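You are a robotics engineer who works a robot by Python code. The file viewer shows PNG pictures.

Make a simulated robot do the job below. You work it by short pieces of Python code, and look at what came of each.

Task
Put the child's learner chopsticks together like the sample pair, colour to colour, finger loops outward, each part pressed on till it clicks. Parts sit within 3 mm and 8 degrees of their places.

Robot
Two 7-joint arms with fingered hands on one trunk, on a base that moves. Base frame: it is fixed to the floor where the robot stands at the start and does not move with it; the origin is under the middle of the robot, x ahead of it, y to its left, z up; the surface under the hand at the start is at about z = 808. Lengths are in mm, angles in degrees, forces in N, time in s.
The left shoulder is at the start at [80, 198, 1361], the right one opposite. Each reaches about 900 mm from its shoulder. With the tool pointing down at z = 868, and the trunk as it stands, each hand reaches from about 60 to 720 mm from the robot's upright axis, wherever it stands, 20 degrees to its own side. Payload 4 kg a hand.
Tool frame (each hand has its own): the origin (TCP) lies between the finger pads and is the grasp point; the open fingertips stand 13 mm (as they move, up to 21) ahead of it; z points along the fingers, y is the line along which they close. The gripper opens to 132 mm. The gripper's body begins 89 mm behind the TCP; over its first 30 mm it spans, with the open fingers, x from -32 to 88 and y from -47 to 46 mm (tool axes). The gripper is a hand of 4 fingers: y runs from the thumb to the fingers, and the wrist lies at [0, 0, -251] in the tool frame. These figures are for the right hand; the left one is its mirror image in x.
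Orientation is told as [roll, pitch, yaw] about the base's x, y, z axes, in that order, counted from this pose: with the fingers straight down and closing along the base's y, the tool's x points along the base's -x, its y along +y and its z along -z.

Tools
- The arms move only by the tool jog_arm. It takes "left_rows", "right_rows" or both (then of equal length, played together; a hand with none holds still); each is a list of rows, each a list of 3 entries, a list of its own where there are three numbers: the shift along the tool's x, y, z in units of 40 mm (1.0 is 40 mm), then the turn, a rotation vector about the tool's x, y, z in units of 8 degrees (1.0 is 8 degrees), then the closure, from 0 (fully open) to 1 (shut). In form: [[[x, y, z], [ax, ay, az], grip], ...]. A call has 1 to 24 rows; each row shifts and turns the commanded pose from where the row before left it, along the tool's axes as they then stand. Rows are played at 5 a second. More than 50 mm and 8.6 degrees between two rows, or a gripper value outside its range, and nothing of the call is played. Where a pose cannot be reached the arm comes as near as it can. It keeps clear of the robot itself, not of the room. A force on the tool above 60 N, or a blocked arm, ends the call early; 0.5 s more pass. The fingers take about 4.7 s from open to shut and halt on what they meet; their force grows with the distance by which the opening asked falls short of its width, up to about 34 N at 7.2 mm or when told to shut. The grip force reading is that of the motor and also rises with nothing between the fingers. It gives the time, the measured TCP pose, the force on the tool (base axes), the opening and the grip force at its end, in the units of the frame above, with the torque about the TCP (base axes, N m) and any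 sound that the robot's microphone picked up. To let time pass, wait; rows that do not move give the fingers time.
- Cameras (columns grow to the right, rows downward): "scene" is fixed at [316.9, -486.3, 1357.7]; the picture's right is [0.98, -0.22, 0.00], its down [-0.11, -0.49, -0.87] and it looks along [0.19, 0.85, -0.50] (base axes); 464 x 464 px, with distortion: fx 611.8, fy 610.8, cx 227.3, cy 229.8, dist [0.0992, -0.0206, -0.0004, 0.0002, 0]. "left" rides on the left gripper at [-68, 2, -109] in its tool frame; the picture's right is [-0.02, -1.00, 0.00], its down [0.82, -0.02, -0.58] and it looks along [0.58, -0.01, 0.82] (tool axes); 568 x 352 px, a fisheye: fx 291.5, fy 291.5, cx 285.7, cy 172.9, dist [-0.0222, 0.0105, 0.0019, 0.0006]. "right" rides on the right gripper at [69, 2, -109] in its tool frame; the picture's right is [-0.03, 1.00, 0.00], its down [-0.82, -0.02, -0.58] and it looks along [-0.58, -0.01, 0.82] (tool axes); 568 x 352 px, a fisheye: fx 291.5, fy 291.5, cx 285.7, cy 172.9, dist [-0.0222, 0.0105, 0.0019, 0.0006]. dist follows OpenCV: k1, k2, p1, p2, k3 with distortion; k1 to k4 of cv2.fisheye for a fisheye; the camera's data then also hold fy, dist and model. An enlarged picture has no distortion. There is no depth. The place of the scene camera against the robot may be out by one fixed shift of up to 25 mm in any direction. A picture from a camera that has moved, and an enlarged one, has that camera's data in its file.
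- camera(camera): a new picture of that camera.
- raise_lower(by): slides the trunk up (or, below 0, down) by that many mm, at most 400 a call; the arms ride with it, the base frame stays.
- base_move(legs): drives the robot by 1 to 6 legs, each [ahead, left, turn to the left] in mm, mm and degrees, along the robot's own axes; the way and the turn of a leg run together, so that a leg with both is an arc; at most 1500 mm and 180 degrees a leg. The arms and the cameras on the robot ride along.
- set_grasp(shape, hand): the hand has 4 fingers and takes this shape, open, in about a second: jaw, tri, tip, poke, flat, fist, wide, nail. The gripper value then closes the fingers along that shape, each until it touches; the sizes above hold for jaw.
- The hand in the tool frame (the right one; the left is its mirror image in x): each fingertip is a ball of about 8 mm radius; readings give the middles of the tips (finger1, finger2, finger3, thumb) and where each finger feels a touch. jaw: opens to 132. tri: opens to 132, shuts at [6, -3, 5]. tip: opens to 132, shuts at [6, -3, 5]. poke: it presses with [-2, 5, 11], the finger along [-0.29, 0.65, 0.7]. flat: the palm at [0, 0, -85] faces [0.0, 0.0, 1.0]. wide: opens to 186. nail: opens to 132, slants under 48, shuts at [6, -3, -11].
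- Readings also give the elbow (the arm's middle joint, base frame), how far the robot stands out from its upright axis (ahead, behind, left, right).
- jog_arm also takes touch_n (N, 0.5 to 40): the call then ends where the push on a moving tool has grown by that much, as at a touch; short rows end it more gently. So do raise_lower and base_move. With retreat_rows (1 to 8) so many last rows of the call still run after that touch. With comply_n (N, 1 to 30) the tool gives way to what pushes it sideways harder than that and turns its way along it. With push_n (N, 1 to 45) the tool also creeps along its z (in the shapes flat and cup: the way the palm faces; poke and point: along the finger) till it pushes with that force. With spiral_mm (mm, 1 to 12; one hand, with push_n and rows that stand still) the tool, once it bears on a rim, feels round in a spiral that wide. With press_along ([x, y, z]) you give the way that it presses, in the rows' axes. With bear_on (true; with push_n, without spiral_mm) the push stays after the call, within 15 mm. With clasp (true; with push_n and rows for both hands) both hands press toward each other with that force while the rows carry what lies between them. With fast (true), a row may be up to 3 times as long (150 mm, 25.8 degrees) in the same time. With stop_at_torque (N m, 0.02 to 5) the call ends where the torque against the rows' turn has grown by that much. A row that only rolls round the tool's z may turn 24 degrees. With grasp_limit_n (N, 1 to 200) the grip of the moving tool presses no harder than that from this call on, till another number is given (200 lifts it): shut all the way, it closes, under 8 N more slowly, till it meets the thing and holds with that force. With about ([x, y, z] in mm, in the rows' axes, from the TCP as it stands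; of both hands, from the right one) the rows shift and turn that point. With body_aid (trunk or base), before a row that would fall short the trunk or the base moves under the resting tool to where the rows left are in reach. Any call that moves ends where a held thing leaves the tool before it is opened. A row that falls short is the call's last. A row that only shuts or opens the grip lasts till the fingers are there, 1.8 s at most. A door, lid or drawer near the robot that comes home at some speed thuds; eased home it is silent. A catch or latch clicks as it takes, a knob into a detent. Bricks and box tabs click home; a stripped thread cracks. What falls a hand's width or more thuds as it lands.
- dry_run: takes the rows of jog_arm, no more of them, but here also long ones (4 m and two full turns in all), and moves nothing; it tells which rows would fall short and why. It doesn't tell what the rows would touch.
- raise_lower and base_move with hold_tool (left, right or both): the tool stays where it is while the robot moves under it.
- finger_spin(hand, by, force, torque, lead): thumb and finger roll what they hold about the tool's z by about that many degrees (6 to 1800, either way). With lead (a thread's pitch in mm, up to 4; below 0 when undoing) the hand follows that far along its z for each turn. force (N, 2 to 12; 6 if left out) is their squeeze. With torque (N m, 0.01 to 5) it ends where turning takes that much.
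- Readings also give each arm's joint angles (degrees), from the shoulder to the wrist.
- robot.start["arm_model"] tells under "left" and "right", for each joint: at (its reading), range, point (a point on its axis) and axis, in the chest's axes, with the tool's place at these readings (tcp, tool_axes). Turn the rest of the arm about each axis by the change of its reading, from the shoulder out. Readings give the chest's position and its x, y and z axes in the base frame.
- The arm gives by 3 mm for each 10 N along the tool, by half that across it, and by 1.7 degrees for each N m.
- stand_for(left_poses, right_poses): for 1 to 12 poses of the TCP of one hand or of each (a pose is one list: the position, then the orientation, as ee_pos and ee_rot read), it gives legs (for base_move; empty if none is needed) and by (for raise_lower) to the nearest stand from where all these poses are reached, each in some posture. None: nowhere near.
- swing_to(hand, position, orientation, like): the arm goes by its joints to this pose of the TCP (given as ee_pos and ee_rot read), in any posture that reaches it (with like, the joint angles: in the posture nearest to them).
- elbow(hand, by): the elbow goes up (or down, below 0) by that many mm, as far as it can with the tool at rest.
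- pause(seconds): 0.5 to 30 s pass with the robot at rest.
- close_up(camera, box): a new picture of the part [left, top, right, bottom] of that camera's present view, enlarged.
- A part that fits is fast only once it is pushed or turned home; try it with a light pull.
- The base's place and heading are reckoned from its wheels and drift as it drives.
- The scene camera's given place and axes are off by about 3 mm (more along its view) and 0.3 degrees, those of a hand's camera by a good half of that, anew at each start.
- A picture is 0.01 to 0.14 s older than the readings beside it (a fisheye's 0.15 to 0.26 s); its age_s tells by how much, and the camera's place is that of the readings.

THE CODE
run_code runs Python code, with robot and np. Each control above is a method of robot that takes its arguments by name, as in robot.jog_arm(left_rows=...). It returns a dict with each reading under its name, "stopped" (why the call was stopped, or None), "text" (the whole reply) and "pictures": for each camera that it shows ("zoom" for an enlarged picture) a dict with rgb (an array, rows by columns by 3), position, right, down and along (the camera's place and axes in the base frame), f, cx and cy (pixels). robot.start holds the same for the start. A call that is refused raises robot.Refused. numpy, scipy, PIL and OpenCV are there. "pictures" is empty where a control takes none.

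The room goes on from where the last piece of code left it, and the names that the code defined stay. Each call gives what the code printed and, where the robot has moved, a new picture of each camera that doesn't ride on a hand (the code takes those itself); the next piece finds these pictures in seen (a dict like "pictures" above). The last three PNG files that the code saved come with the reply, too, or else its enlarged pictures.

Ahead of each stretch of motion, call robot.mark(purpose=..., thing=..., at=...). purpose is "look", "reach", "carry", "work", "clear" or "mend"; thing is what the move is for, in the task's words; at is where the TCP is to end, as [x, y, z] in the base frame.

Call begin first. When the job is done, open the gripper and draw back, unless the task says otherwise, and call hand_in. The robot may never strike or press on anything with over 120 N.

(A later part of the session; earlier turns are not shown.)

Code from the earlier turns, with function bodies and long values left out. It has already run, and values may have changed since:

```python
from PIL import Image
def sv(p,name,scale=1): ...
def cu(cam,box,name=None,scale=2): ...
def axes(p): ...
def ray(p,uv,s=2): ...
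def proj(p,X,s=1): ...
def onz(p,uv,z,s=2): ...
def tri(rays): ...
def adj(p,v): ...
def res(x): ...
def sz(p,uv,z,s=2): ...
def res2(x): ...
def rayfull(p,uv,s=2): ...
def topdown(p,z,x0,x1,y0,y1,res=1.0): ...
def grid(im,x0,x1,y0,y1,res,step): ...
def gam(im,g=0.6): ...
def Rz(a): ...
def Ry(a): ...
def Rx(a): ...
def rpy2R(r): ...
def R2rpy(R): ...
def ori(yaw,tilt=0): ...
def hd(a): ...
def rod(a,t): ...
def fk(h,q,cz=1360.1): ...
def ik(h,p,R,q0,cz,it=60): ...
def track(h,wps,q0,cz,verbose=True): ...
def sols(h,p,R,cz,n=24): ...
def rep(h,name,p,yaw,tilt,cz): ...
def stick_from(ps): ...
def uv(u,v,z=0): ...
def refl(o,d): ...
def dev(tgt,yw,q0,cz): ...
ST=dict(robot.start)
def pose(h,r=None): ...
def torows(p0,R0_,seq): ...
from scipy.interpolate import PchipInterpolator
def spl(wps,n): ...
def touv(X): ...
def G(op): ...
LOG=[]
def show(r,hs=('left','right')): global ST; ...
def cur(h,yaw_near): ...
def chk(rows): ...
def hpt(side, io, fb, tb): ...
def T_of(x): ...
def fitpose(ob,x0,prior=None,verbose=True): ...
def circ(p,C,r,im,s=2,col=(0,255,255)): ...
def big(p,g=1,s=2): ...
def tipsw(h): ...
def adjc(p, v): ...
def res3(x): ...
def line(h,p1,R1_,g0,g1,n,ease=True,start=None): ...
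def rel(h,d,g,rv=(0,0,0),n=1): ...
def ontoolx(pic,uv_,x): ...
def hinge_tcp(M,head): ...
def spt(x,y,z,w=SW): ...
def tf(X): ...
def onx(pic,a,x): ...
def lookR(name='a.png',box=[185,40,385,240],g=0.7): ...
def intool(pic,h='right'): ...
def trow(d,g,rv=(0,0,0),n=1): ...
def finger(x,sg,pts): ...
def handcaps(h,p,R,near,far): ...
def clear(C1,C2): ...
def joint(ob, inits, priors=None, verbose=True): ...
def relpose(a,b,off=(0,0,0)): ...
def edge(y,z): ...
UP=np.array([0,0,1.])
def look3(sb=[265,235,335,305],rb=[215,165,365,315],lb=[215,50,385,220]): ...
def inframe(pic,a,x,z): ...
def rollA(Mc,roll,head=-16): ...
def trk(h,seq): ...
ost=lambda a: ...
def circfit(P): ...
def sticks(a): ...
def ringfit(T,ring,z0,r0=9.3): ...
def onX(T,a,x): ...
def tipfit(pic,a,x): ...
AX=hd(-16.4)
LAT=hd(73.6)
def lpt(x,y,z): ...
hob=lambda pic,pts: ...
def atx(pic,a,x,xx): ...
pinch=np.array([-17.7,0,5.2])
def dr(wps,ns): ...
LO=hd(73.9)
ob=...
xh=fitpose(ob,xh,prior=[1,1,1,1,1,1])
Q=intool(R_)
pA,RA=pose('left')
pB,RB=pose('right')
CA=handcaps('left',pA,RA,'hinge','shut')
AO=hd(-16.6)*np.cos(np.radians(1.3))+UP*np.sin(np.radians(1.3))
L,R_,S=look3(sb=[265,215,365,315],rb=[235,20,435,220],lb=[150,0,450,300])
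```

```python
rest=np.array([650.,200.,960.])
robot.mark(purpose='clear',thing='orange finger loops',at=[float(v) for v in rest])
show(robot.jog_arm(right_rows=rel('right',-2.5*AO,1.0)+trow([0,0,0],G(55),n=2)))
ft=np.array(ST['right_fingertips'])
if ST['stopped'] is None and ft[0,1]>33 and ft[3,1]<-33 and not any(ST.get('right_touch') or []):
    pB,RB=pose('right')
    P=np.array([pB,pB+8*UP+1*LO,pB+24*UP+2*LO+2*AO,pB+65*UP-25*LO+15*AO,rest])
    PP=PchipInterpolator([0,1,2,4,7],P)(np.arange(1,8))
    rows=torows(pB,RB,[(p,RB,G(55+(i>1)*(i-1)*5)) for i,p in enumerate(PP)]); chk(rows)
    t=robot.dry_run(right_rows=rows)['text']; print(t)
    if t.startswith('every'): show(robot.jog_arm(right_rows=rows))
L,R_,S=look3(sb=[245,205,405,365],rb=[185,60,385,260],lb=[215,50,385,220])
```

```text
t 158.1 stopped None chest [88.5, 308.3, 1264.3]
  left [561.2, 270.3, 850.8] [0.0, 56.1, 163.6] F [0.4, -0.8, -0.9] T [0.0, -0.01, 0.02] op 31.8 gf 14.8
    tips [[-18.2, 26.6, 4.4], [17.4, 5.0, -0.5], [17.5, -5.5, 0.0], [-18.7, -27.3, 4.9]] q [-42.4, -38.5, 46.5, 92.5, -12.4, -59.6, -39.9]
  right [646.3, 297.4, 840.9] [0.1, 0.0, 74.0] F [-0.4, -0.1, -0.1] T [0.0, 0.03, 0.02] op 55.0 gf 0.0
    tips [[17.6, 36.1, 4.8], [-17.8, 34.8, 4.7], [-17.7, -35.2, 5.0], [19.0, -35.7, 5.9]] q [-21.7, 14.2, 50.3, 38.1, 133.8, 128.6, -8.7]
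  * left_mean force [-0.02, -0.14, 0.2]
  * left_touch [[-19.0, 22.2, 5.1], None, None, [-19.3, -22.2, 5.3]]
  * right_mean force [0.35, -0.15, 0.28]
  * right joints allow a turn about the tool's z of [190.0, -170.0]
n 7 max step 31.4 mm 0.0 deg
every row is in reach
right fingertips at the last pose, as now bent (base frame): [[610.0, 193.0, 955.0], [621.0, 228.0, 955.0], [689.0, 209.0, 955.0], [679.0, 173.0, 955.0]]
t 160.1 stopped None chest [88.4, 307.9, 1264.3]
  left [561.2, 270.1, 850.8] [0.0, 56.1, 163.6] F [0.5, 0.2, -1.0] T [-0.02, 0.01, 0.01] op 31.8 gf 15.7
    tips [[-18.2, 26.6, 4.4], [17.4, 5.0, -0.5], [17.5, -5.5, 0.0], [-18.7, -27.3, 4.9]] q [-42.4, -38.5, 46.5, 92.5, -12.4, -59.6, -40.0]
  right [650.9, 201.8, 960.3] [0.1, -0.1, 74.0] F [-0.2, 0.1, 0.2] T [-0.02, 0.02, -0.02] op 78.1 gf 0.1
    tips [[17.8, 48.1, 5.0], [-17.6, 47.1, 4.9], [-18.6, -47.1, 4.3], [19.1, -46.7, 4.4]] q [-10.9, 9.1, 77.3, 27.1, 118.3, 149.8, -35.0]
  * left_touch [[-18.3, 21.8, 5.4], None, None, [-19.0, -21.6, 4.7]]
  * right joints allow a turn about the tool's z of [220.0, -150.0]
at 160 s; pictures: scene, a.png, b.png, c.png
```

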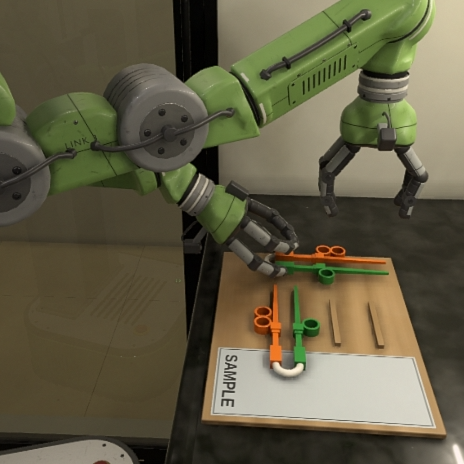

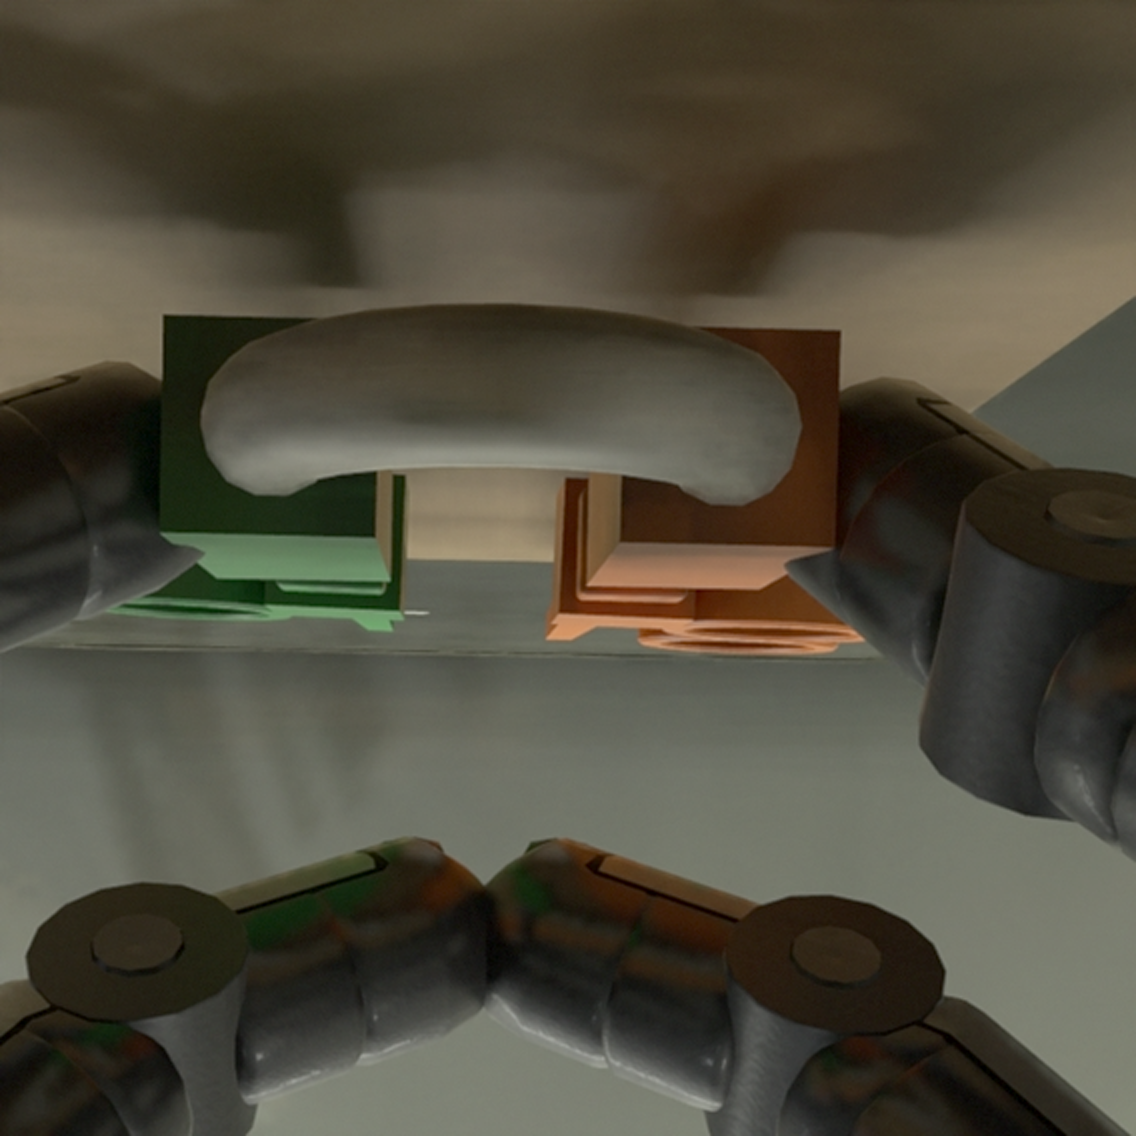

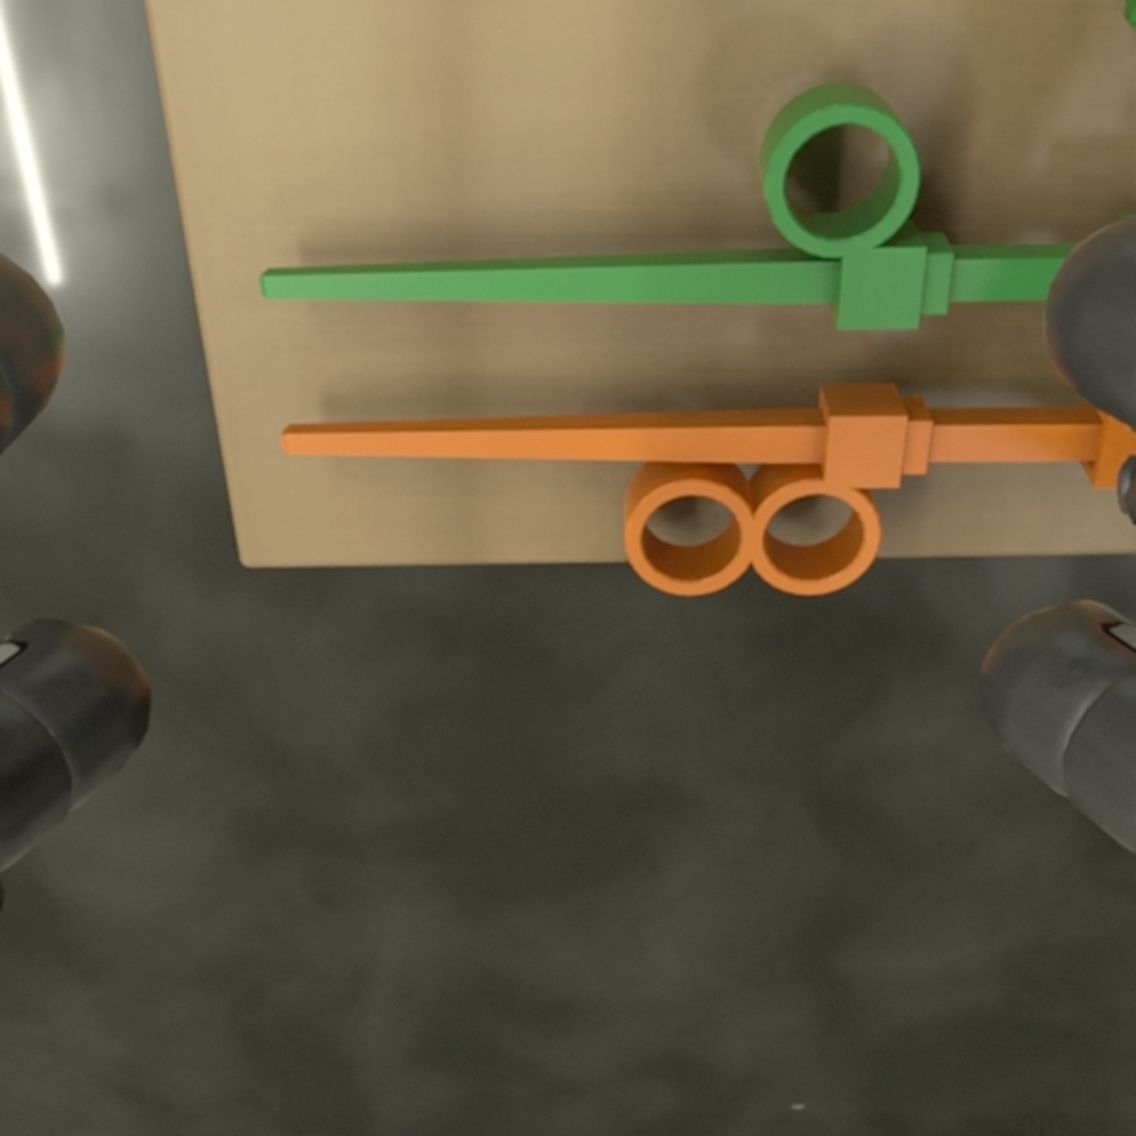

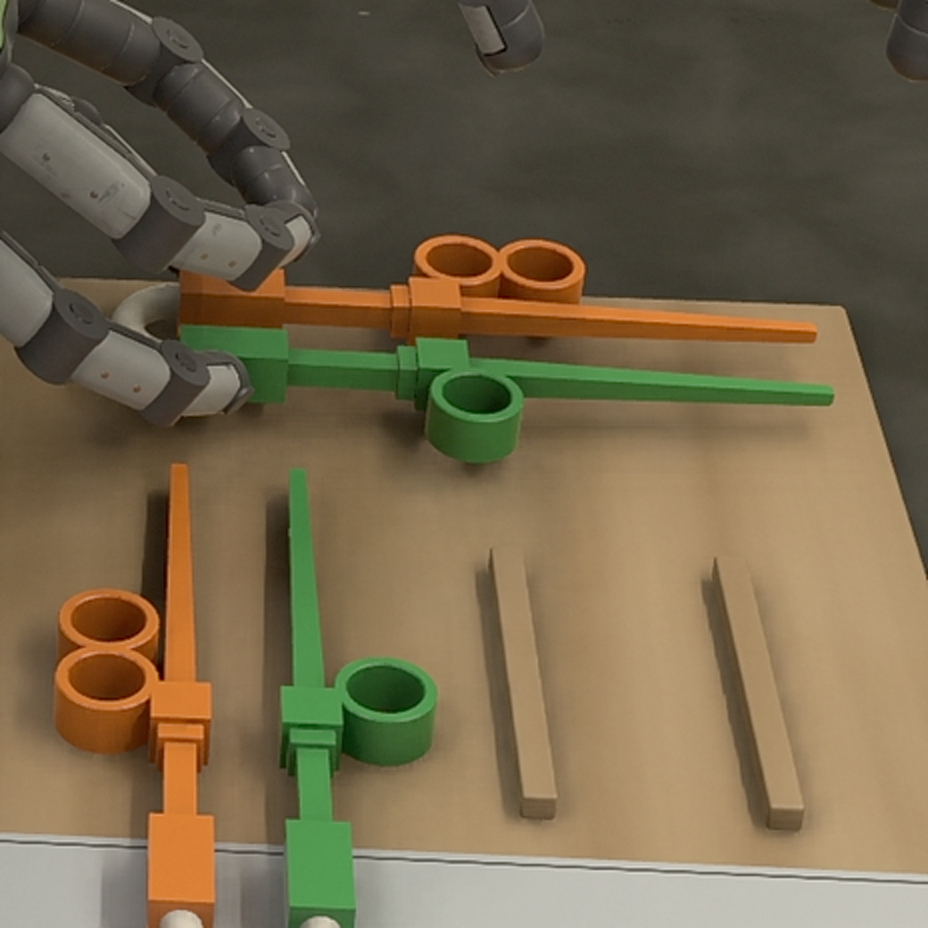

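```python
ob=[(L,hpt(-1,1,1,-1),(163,316)),(L,hpt(-1,1,1,1),(160,531)),(L,hpt(-1,-1,1,1),(375,536)),(L,hpt(-1,-1,0,1),(390,582)),(L,hpt(-1,1,0,1),(218,577)),
    (L,hpt(1,1,1,-1),(840,331)),(L,hpt(1,1,1,1),(836,547)),(L,hpt(1,-1,1,1),(620,542)),(L,hpt(1,-1,0,1),(586,586)),(L,hpt(1,1,0,1),(759,590))]
xh=fitpose(ob,xh); print(touv(xh[:3]))
pA,RA=pose('left'); print(pA+RA@pinch)
robot.mark(purpose='carry',thing='assembled learner chopsticks',at=[float(v) for v in pA-8.5*UP])
show(robot.jog_arm(left_rows=rel('left',-5*UP-1.5*LAT,1.0,n=2)+rel('left',-5.5*UP,1.0,n=5),touch_n=2.5),['left'])
L,R_,S=look3(sb=[245,205,405,365],rb=[185,60,385,260],lb=[150,0,450,300])
```

```text
fit [574.46 267.71 831.09   0.06   0.84 -15.91] res mm [0.08 0.04 0.03 0.04 0.08 0.03 0.12 0.03 0.1  0.01]
[110.79 315.47 831.09]
[555.87 271.67 833.21]
t 162.2 stopped stopped in row 7 (left hand): the force on the tool changed by as much as was asked; the commanded pose now lies on the row's line, as far along as the tool got chest [88.4, 307.9, 1264.3]
  left [563.0, 268.9, 844.7] [0.0, 56.0, 163.6] F [0.8, -0.1, 0.8] T [-0.04, -0.02, 0.0] op 31.3 gf 20.3
    tips [[-18.2, 26.6, 4.4], [17.9, 5.1, -1.1], [18.0, -5.6, -1.6], [-18.7, -27.3, 4.9]] q [-42.6, -38.0, 45.6, 91.7, -13.4, -58.4, -39.2]
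  * left_touch [[-18.4, 21.7, 5.2], None, None, [-19.1, -21.9, 5.0]]
  * left joints allow a turn about the tool's z of [130.0, -210.0]
  * stopped in row 7 (left hand) the force on the tool changed by as much as was asked; the commanded pose now lies on the row's line, as far along as the tool got
at 162 s; pictures: scene, a.png, b.png, c.png
```

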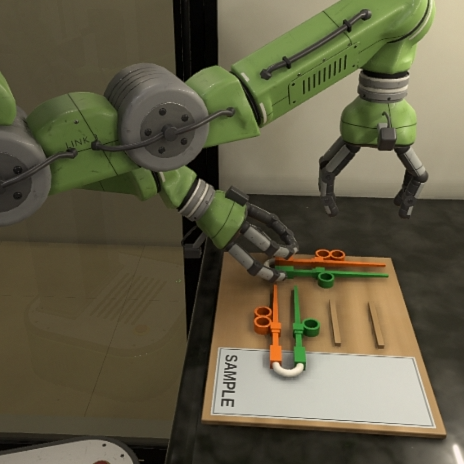

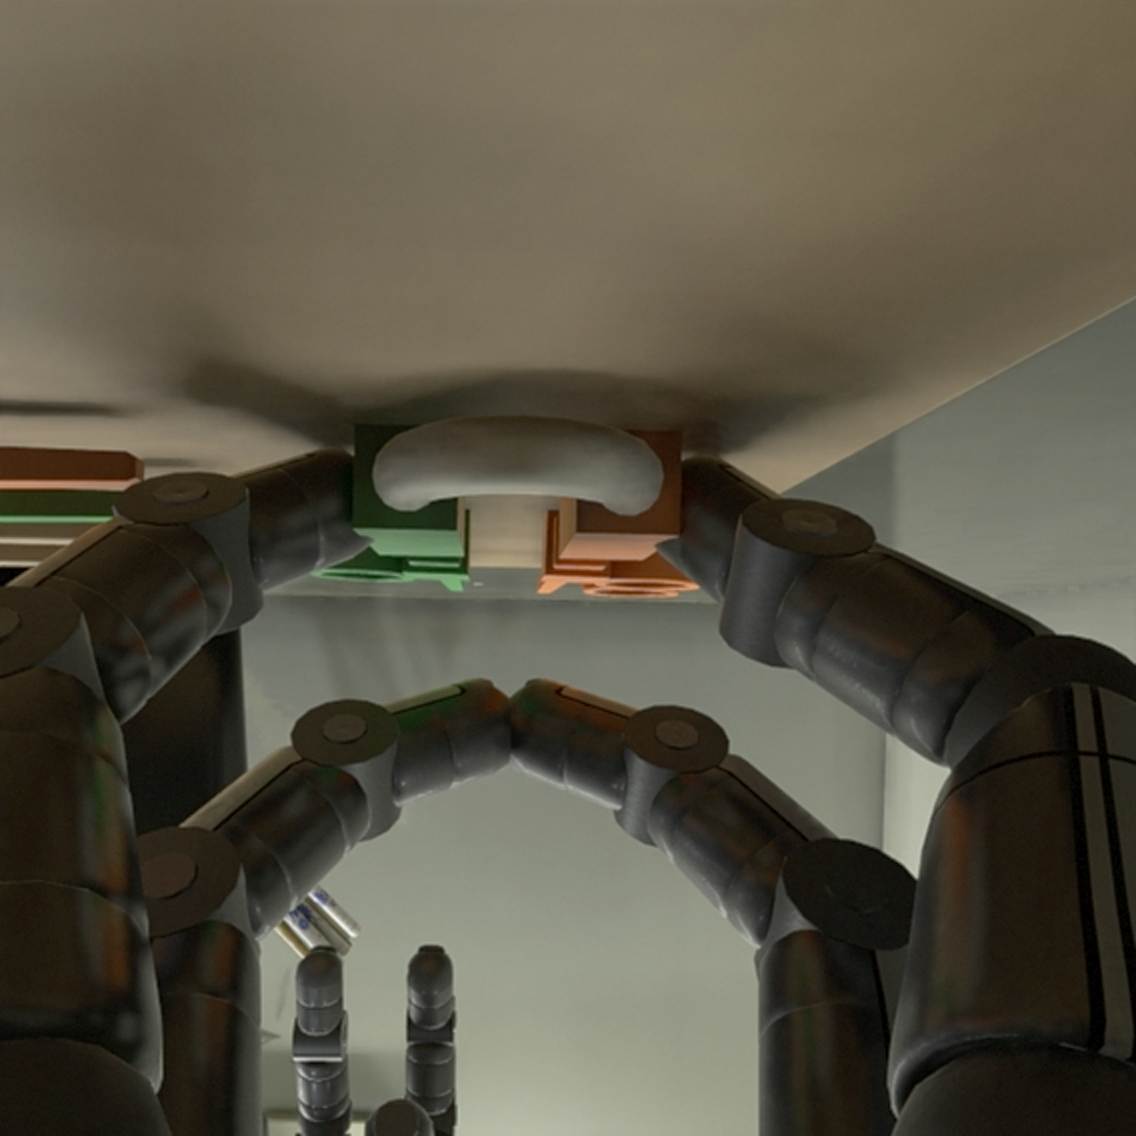

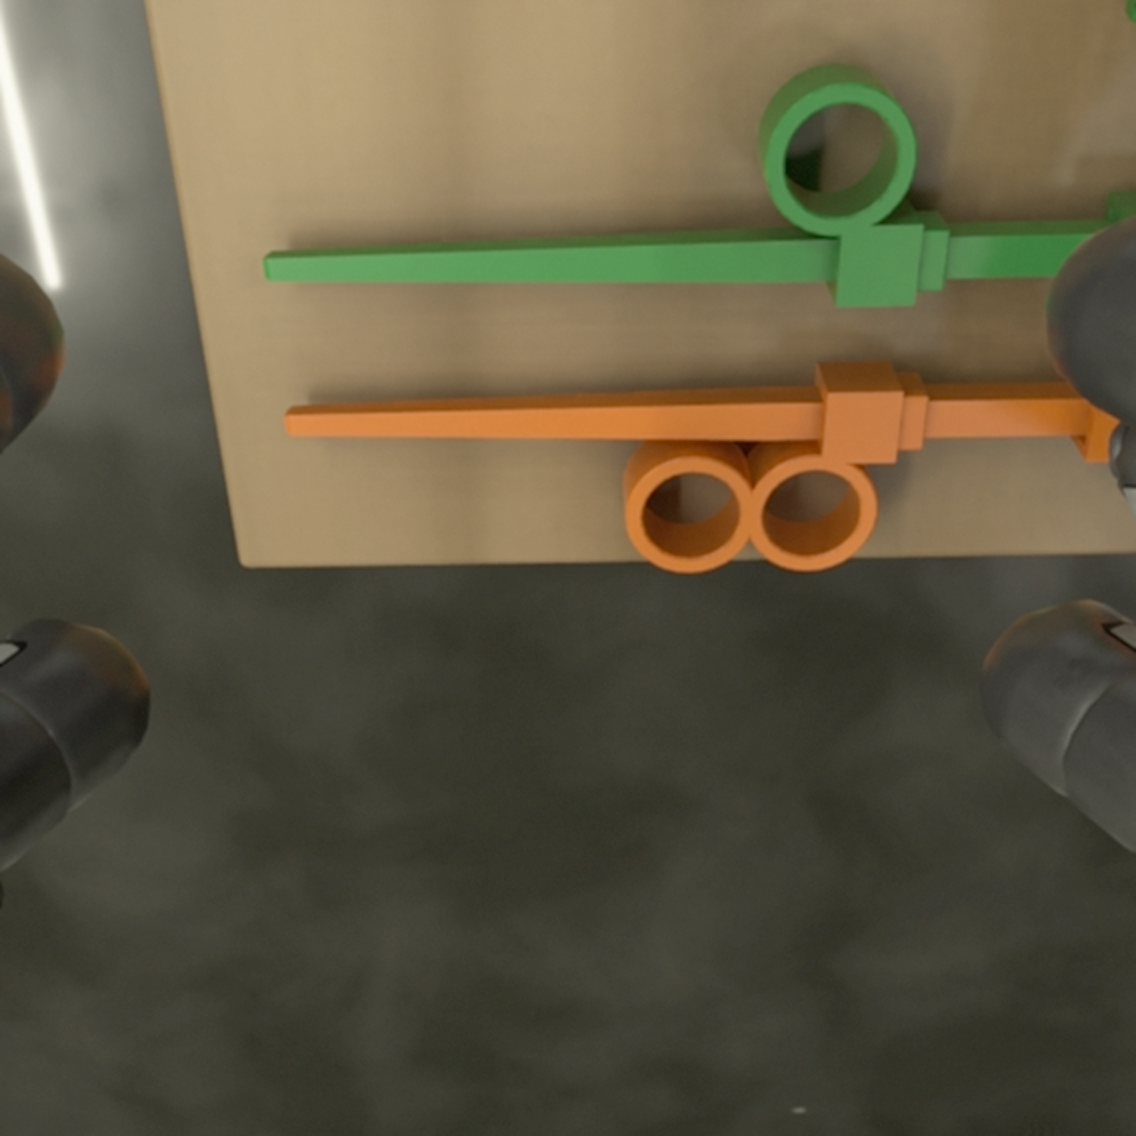

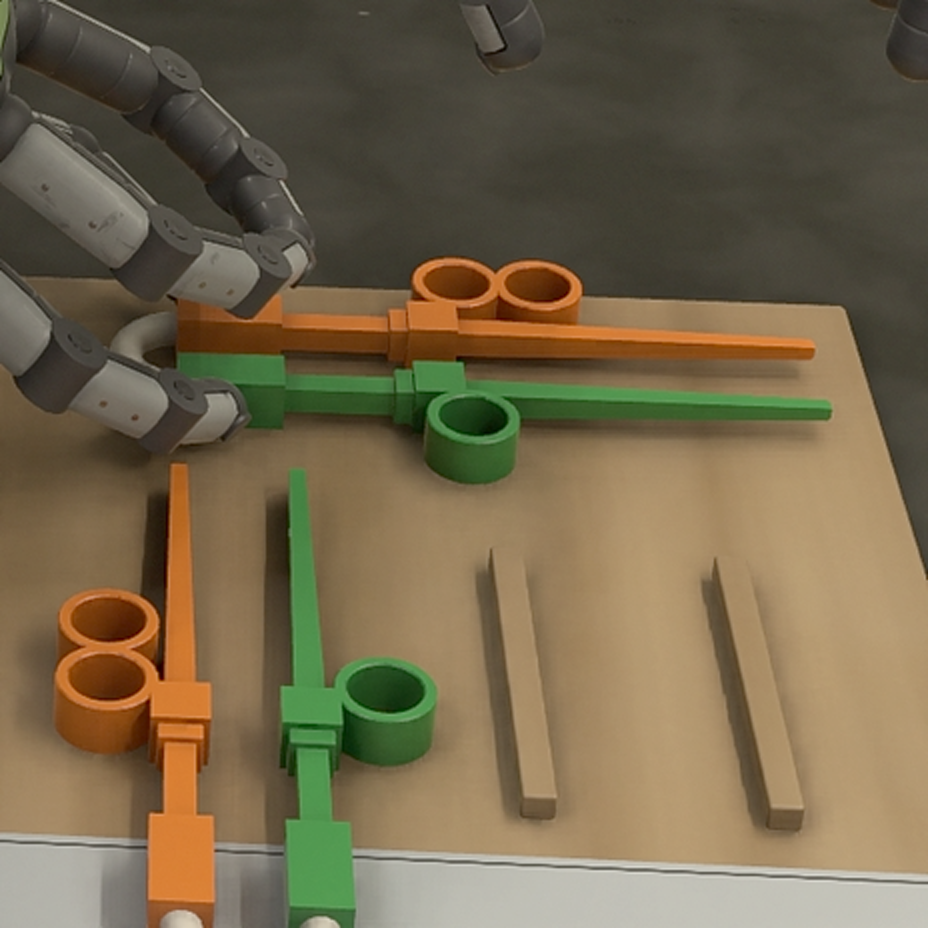

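```python
pA,RA=pose('left'); restA=pA-75*AX+95*UP
robot.mark(purpose='clear',thing='assembled learner chopsticks',at=[float(v) for v in restA])
show(robot.jog_arm(left_rows=trow([0,0,0],G(54),n=2)),['left'])
ft=np.array(ST['left_fingertips'])
if ST['stopped'] is None and ft[0,1]>32 and ft[3,1]<-32 and not any(ST.get('left_touch') or []):
    pA,RA=pose('left')
    P=np.array([pA,pA+7*UP-2*AX,pA+21*UP-9*AX,pA+56*UP-38*AX,restA])
    PP=PchipInterpolator([0,1,2,4,6],P)(np.arange(1,7))
    rows=torows(pA,RA,[(p,RA,G(54+(i>1)*(i-1)*6)) for i,p in enumerate(PP)]); chk(rows)
    t=robot.dry_run(left_rows=rows)['text']; print(t)
    if t.startswith('every'): show(robot.jog_arm(left_rows=rows))
R_=lookR('b.png',[195,0,465,270])
S=cu('scene',[235,225,400,390]); Image.fromarray(big(S,0.7)).save('c.png')
R2=lookR('a.png',[290,60,440,210])
```

```text
t 163.8 stopped None chest [88.5, 307.9, 1264.3]
  left [563.1, 268.9, 844.9] [-0.1, 56.1, 163.6] F [-0.5, -0.3, 0.3] T [0.02, 0.0, 0.01] op 53.8 gf 0.1
    tips [[-18.0, 36.0, 4.3], [18.0, 33.4, 5.3], [17.7, -34.3, 4.5], [-18.9, -34.9, 5.2]] q [-42.7, -38.0, 45.6, 91.7, -13.5, -58.4, -39.2]
  * left_mean force [-0.14, -0.19, -0.07]
  * right_mean force [-0.13, -0.06, -0.02]
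  * left joints allow a turn about the tool's z of [130.0, -210.0]
n 6 max step 27.9 mm 0.0 deg
every row is in reach
left fingertips at the last pose, as now bent (base frame): [[474.0, 256.0, 920.0], [493.0, 252.0, 950.0], [513.0, 319.0, 950.0], [493.0, 324.0, 920.0]]
t 165.5 stopped None chest [89.0, 307.7, 1261.1]
  left [489.3, 288.9, 938.0] [-0.1, 56.1, 163.6] F [-0.3, -0.5, 0.4] T [-0.04, 0.04, 0.01] op 77.2 gf 0.1
    tips [[-18.0, 46.7, 4.9], [17.4, 47.7, 4.2], [18.8, -46.2, 4.9], [-19.5, -46.9, 5.3]] q [-52.4, -54.1, 54.6, 111.9, -10.5, -78.1, -31.2]
  right [650.4, 201.4, 960.1] [0.1, 0.0, 74.0] F [0.3, -0.1, 0.8] T [0.01, -0.03, 0.01] op 78.1 gf 0.0
    tips [[17.8, 48.1, 5.0], [-17.6, 47.1, 4.9], [-18.6, -47.1, 4.3], [19.1, -47.8, 5.1]] q [-11.0, 9.4, 77.6, 26.5, 118.0, 150.1, -35.2]
  * left joints allow a turn about the tool's z of [140.0, -200.0]
at 165 s; pictures: scene, b.png, c.png, a.png
```

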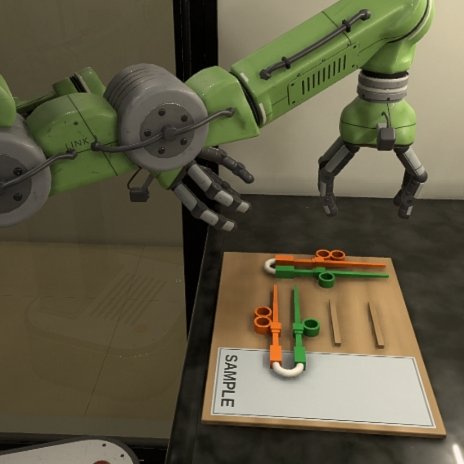

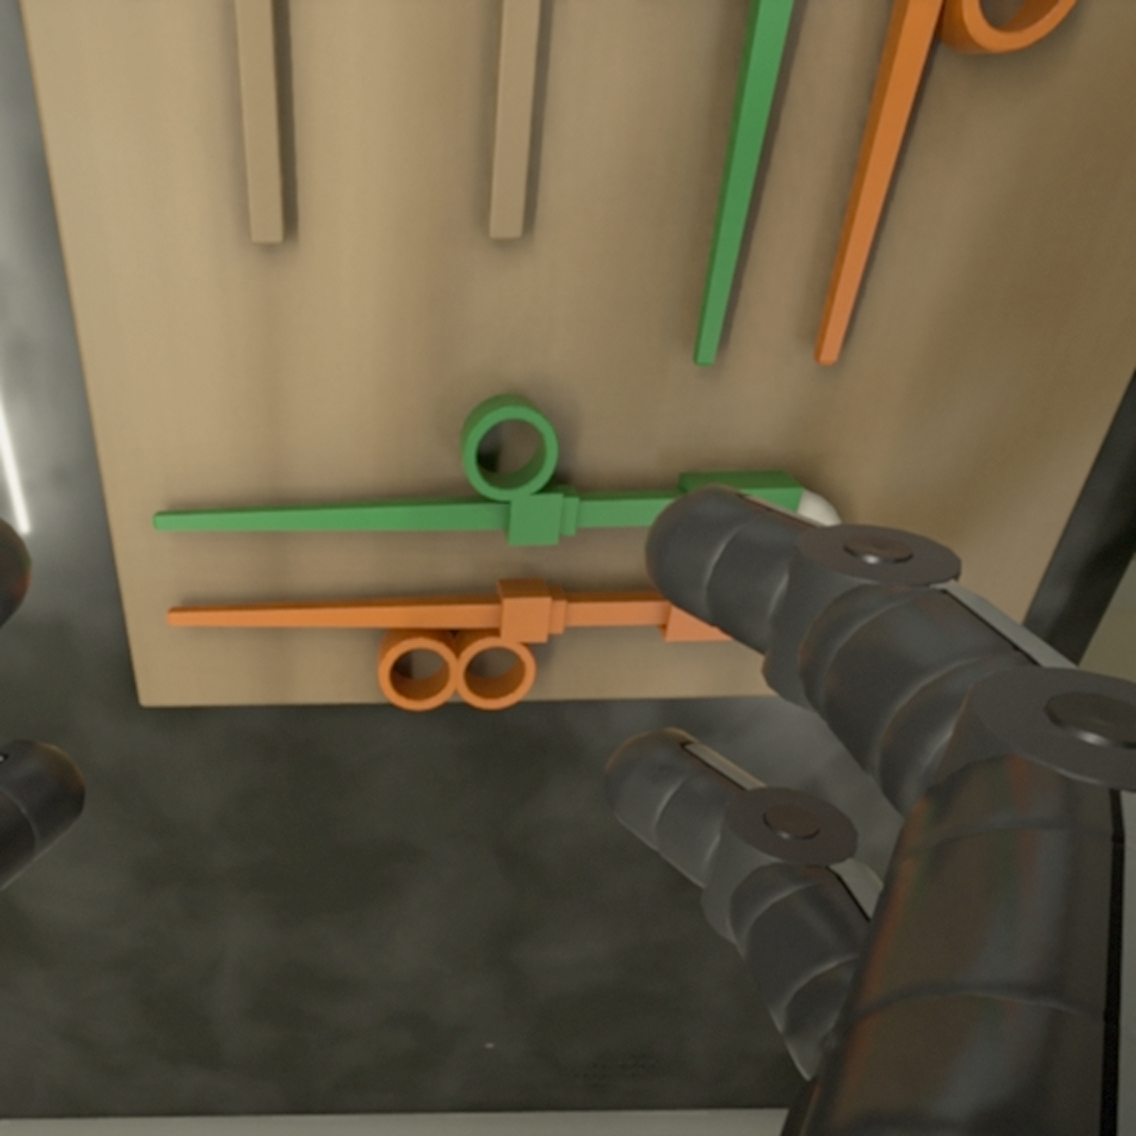

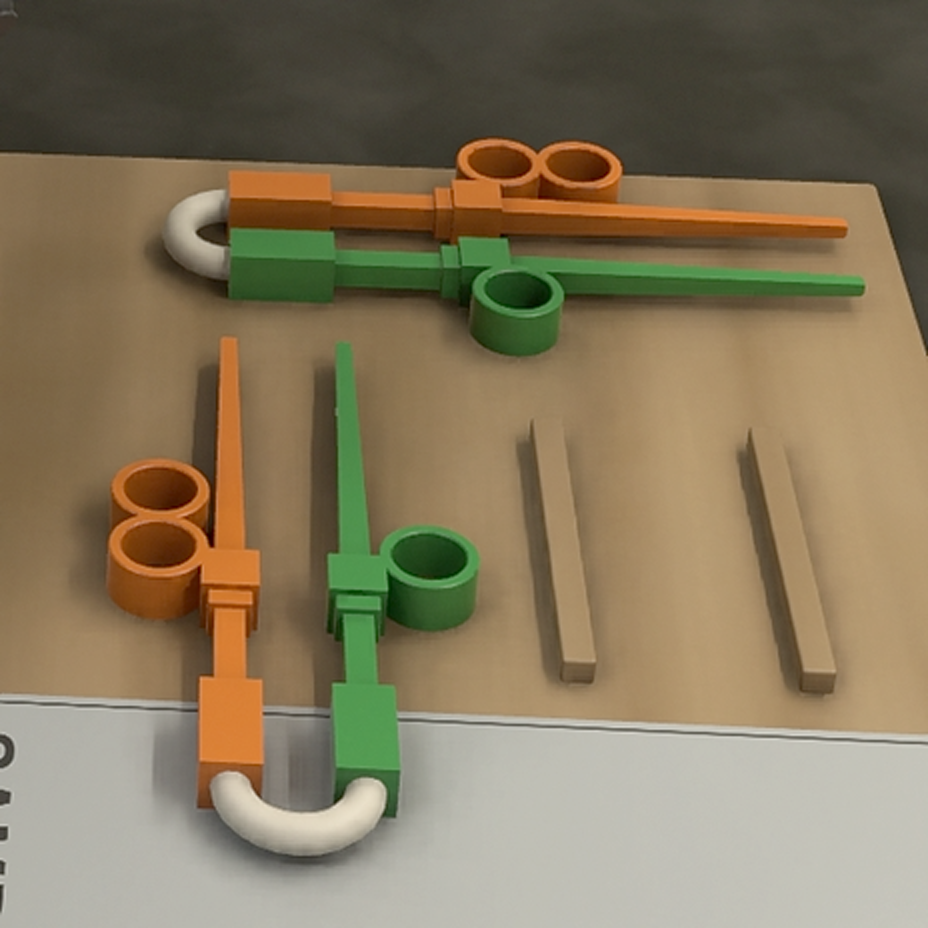

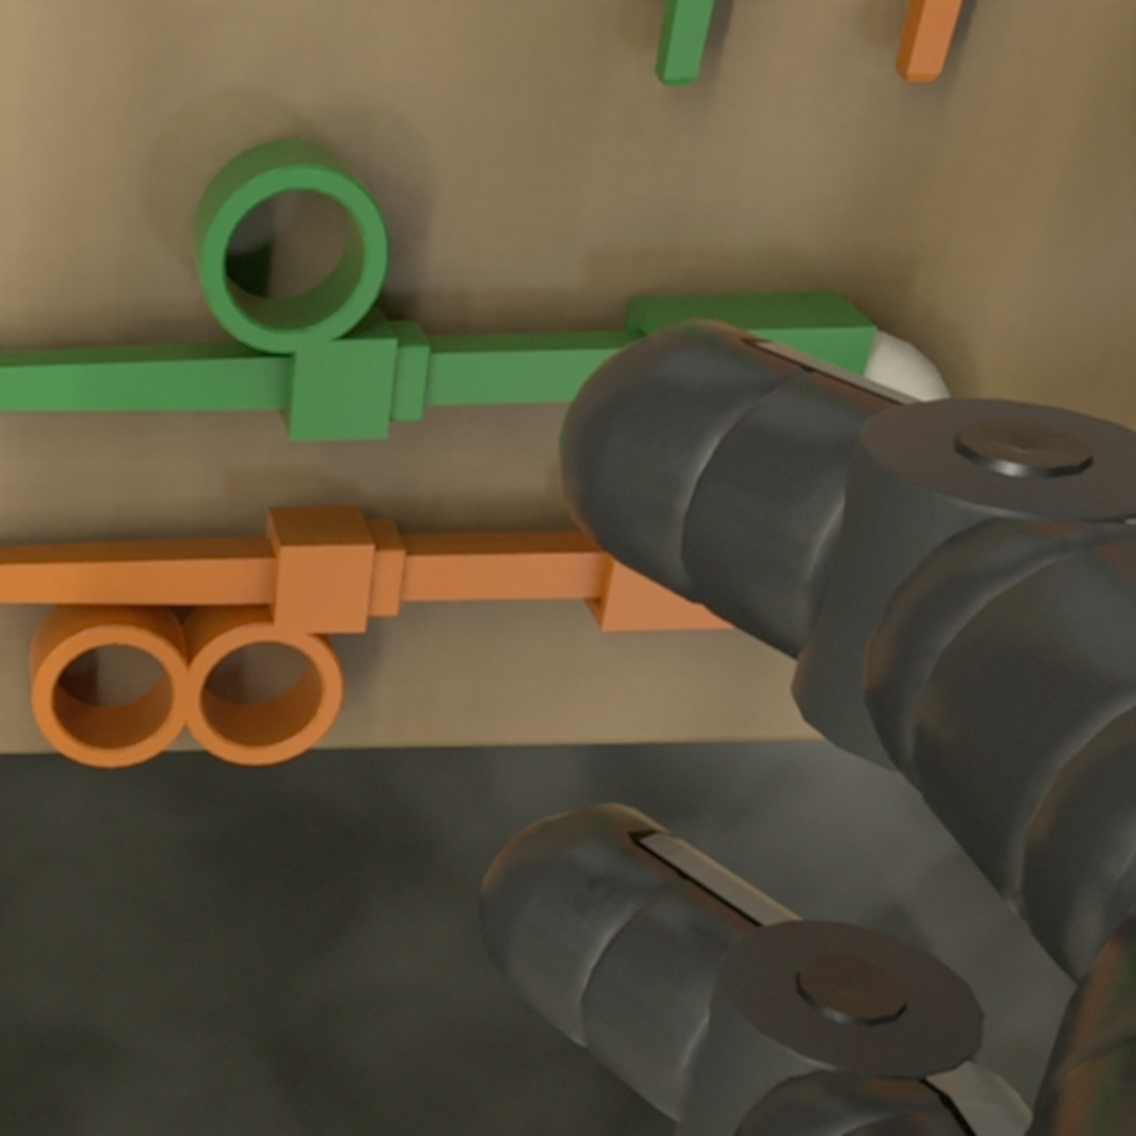

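```python
def P3(a,z=830.3): return sz(S,a,z)
def meas(name,back,mouth,sleeve,tip_,ring):
    b=np.mean([P3(a) for a in back],0); m=np.mean([P3(a) for a in mouth],0); s=np.mean([P3(a,830.1) for a in sleeve],0); t_=P3(tip_,825.3); r=P3(ring,830.1)
    ax=(m-b)[:2]; ax/=np.linalg.norm(ax); a2=(t_-m)[:2]; a2/=np.linalg.norm(a2); n=np.array([-a2[1],a2[0]])
    print(name,'sleeve %.1f tip %.1f ring (%.1f, %.1f) stick angle %.1f'%((s-m)[:2]@a2,(t_-m)[:2]@a2,(r-m)[:2]@a2,(r-m)[:2]@n,np.degrees(np.arcsin(ax[0]*a2[1]-ax[1]*a2[0]))))
meas('mine orange',[(229,171),(229,197)],[(330,175),(332,201)],[(452,180),(455,206)],(845,222),(497,161))
meas('sample orange',[(199,764),(264,766)],[(200,677),(262,679)],[(203,583),(260,585)],(229,339),(158,545))
meas('mine green',[(230,230),(230,257)],[(333,233),(335,261)],[(459,238),(462,265)],(862,281),(517,290))
meas('sample green',[(335,769),(400,771)],[(333,683),(395,685)],[(330,589),(388,591)],(344,344),(429,554))
Image.fromarray(np.hstack([big(robot.start['pictures']['scene']),big(seen['scene'])])).save('a.png')
```

```text
mine orange sleeve 33.8 tip 141.4 ring (47.0, 17.7) stick angle 0.3
sample orange sleeve 33.7 tip 140.6 ring (47.1, 17.2) stick angle -0.1
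mine green sleeve 34.0 tip 141.4 ring (47.7, -17.4) stick angle -0.1
sample green sleeve 33.5 tip 140.4 ring (48.1, -17.0) stick angle 0.5
at 165 s; pictures: a.png
```

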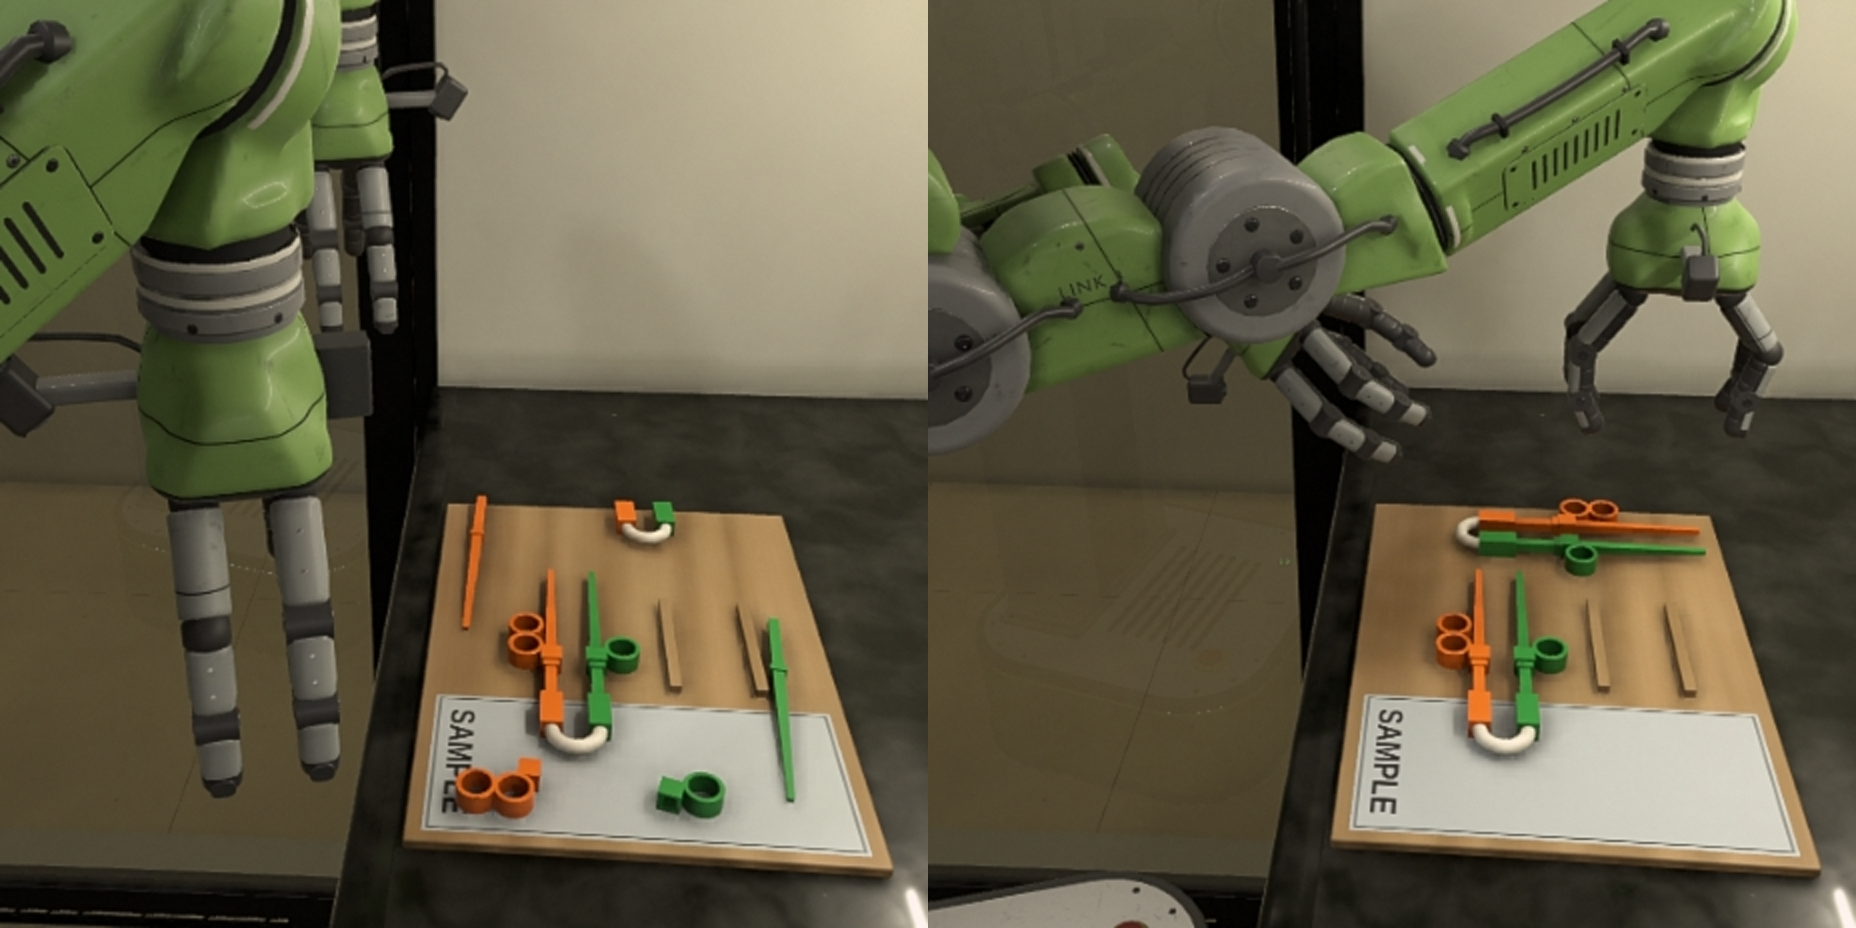

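Request:
hand_in()

```text
Handed in.
```

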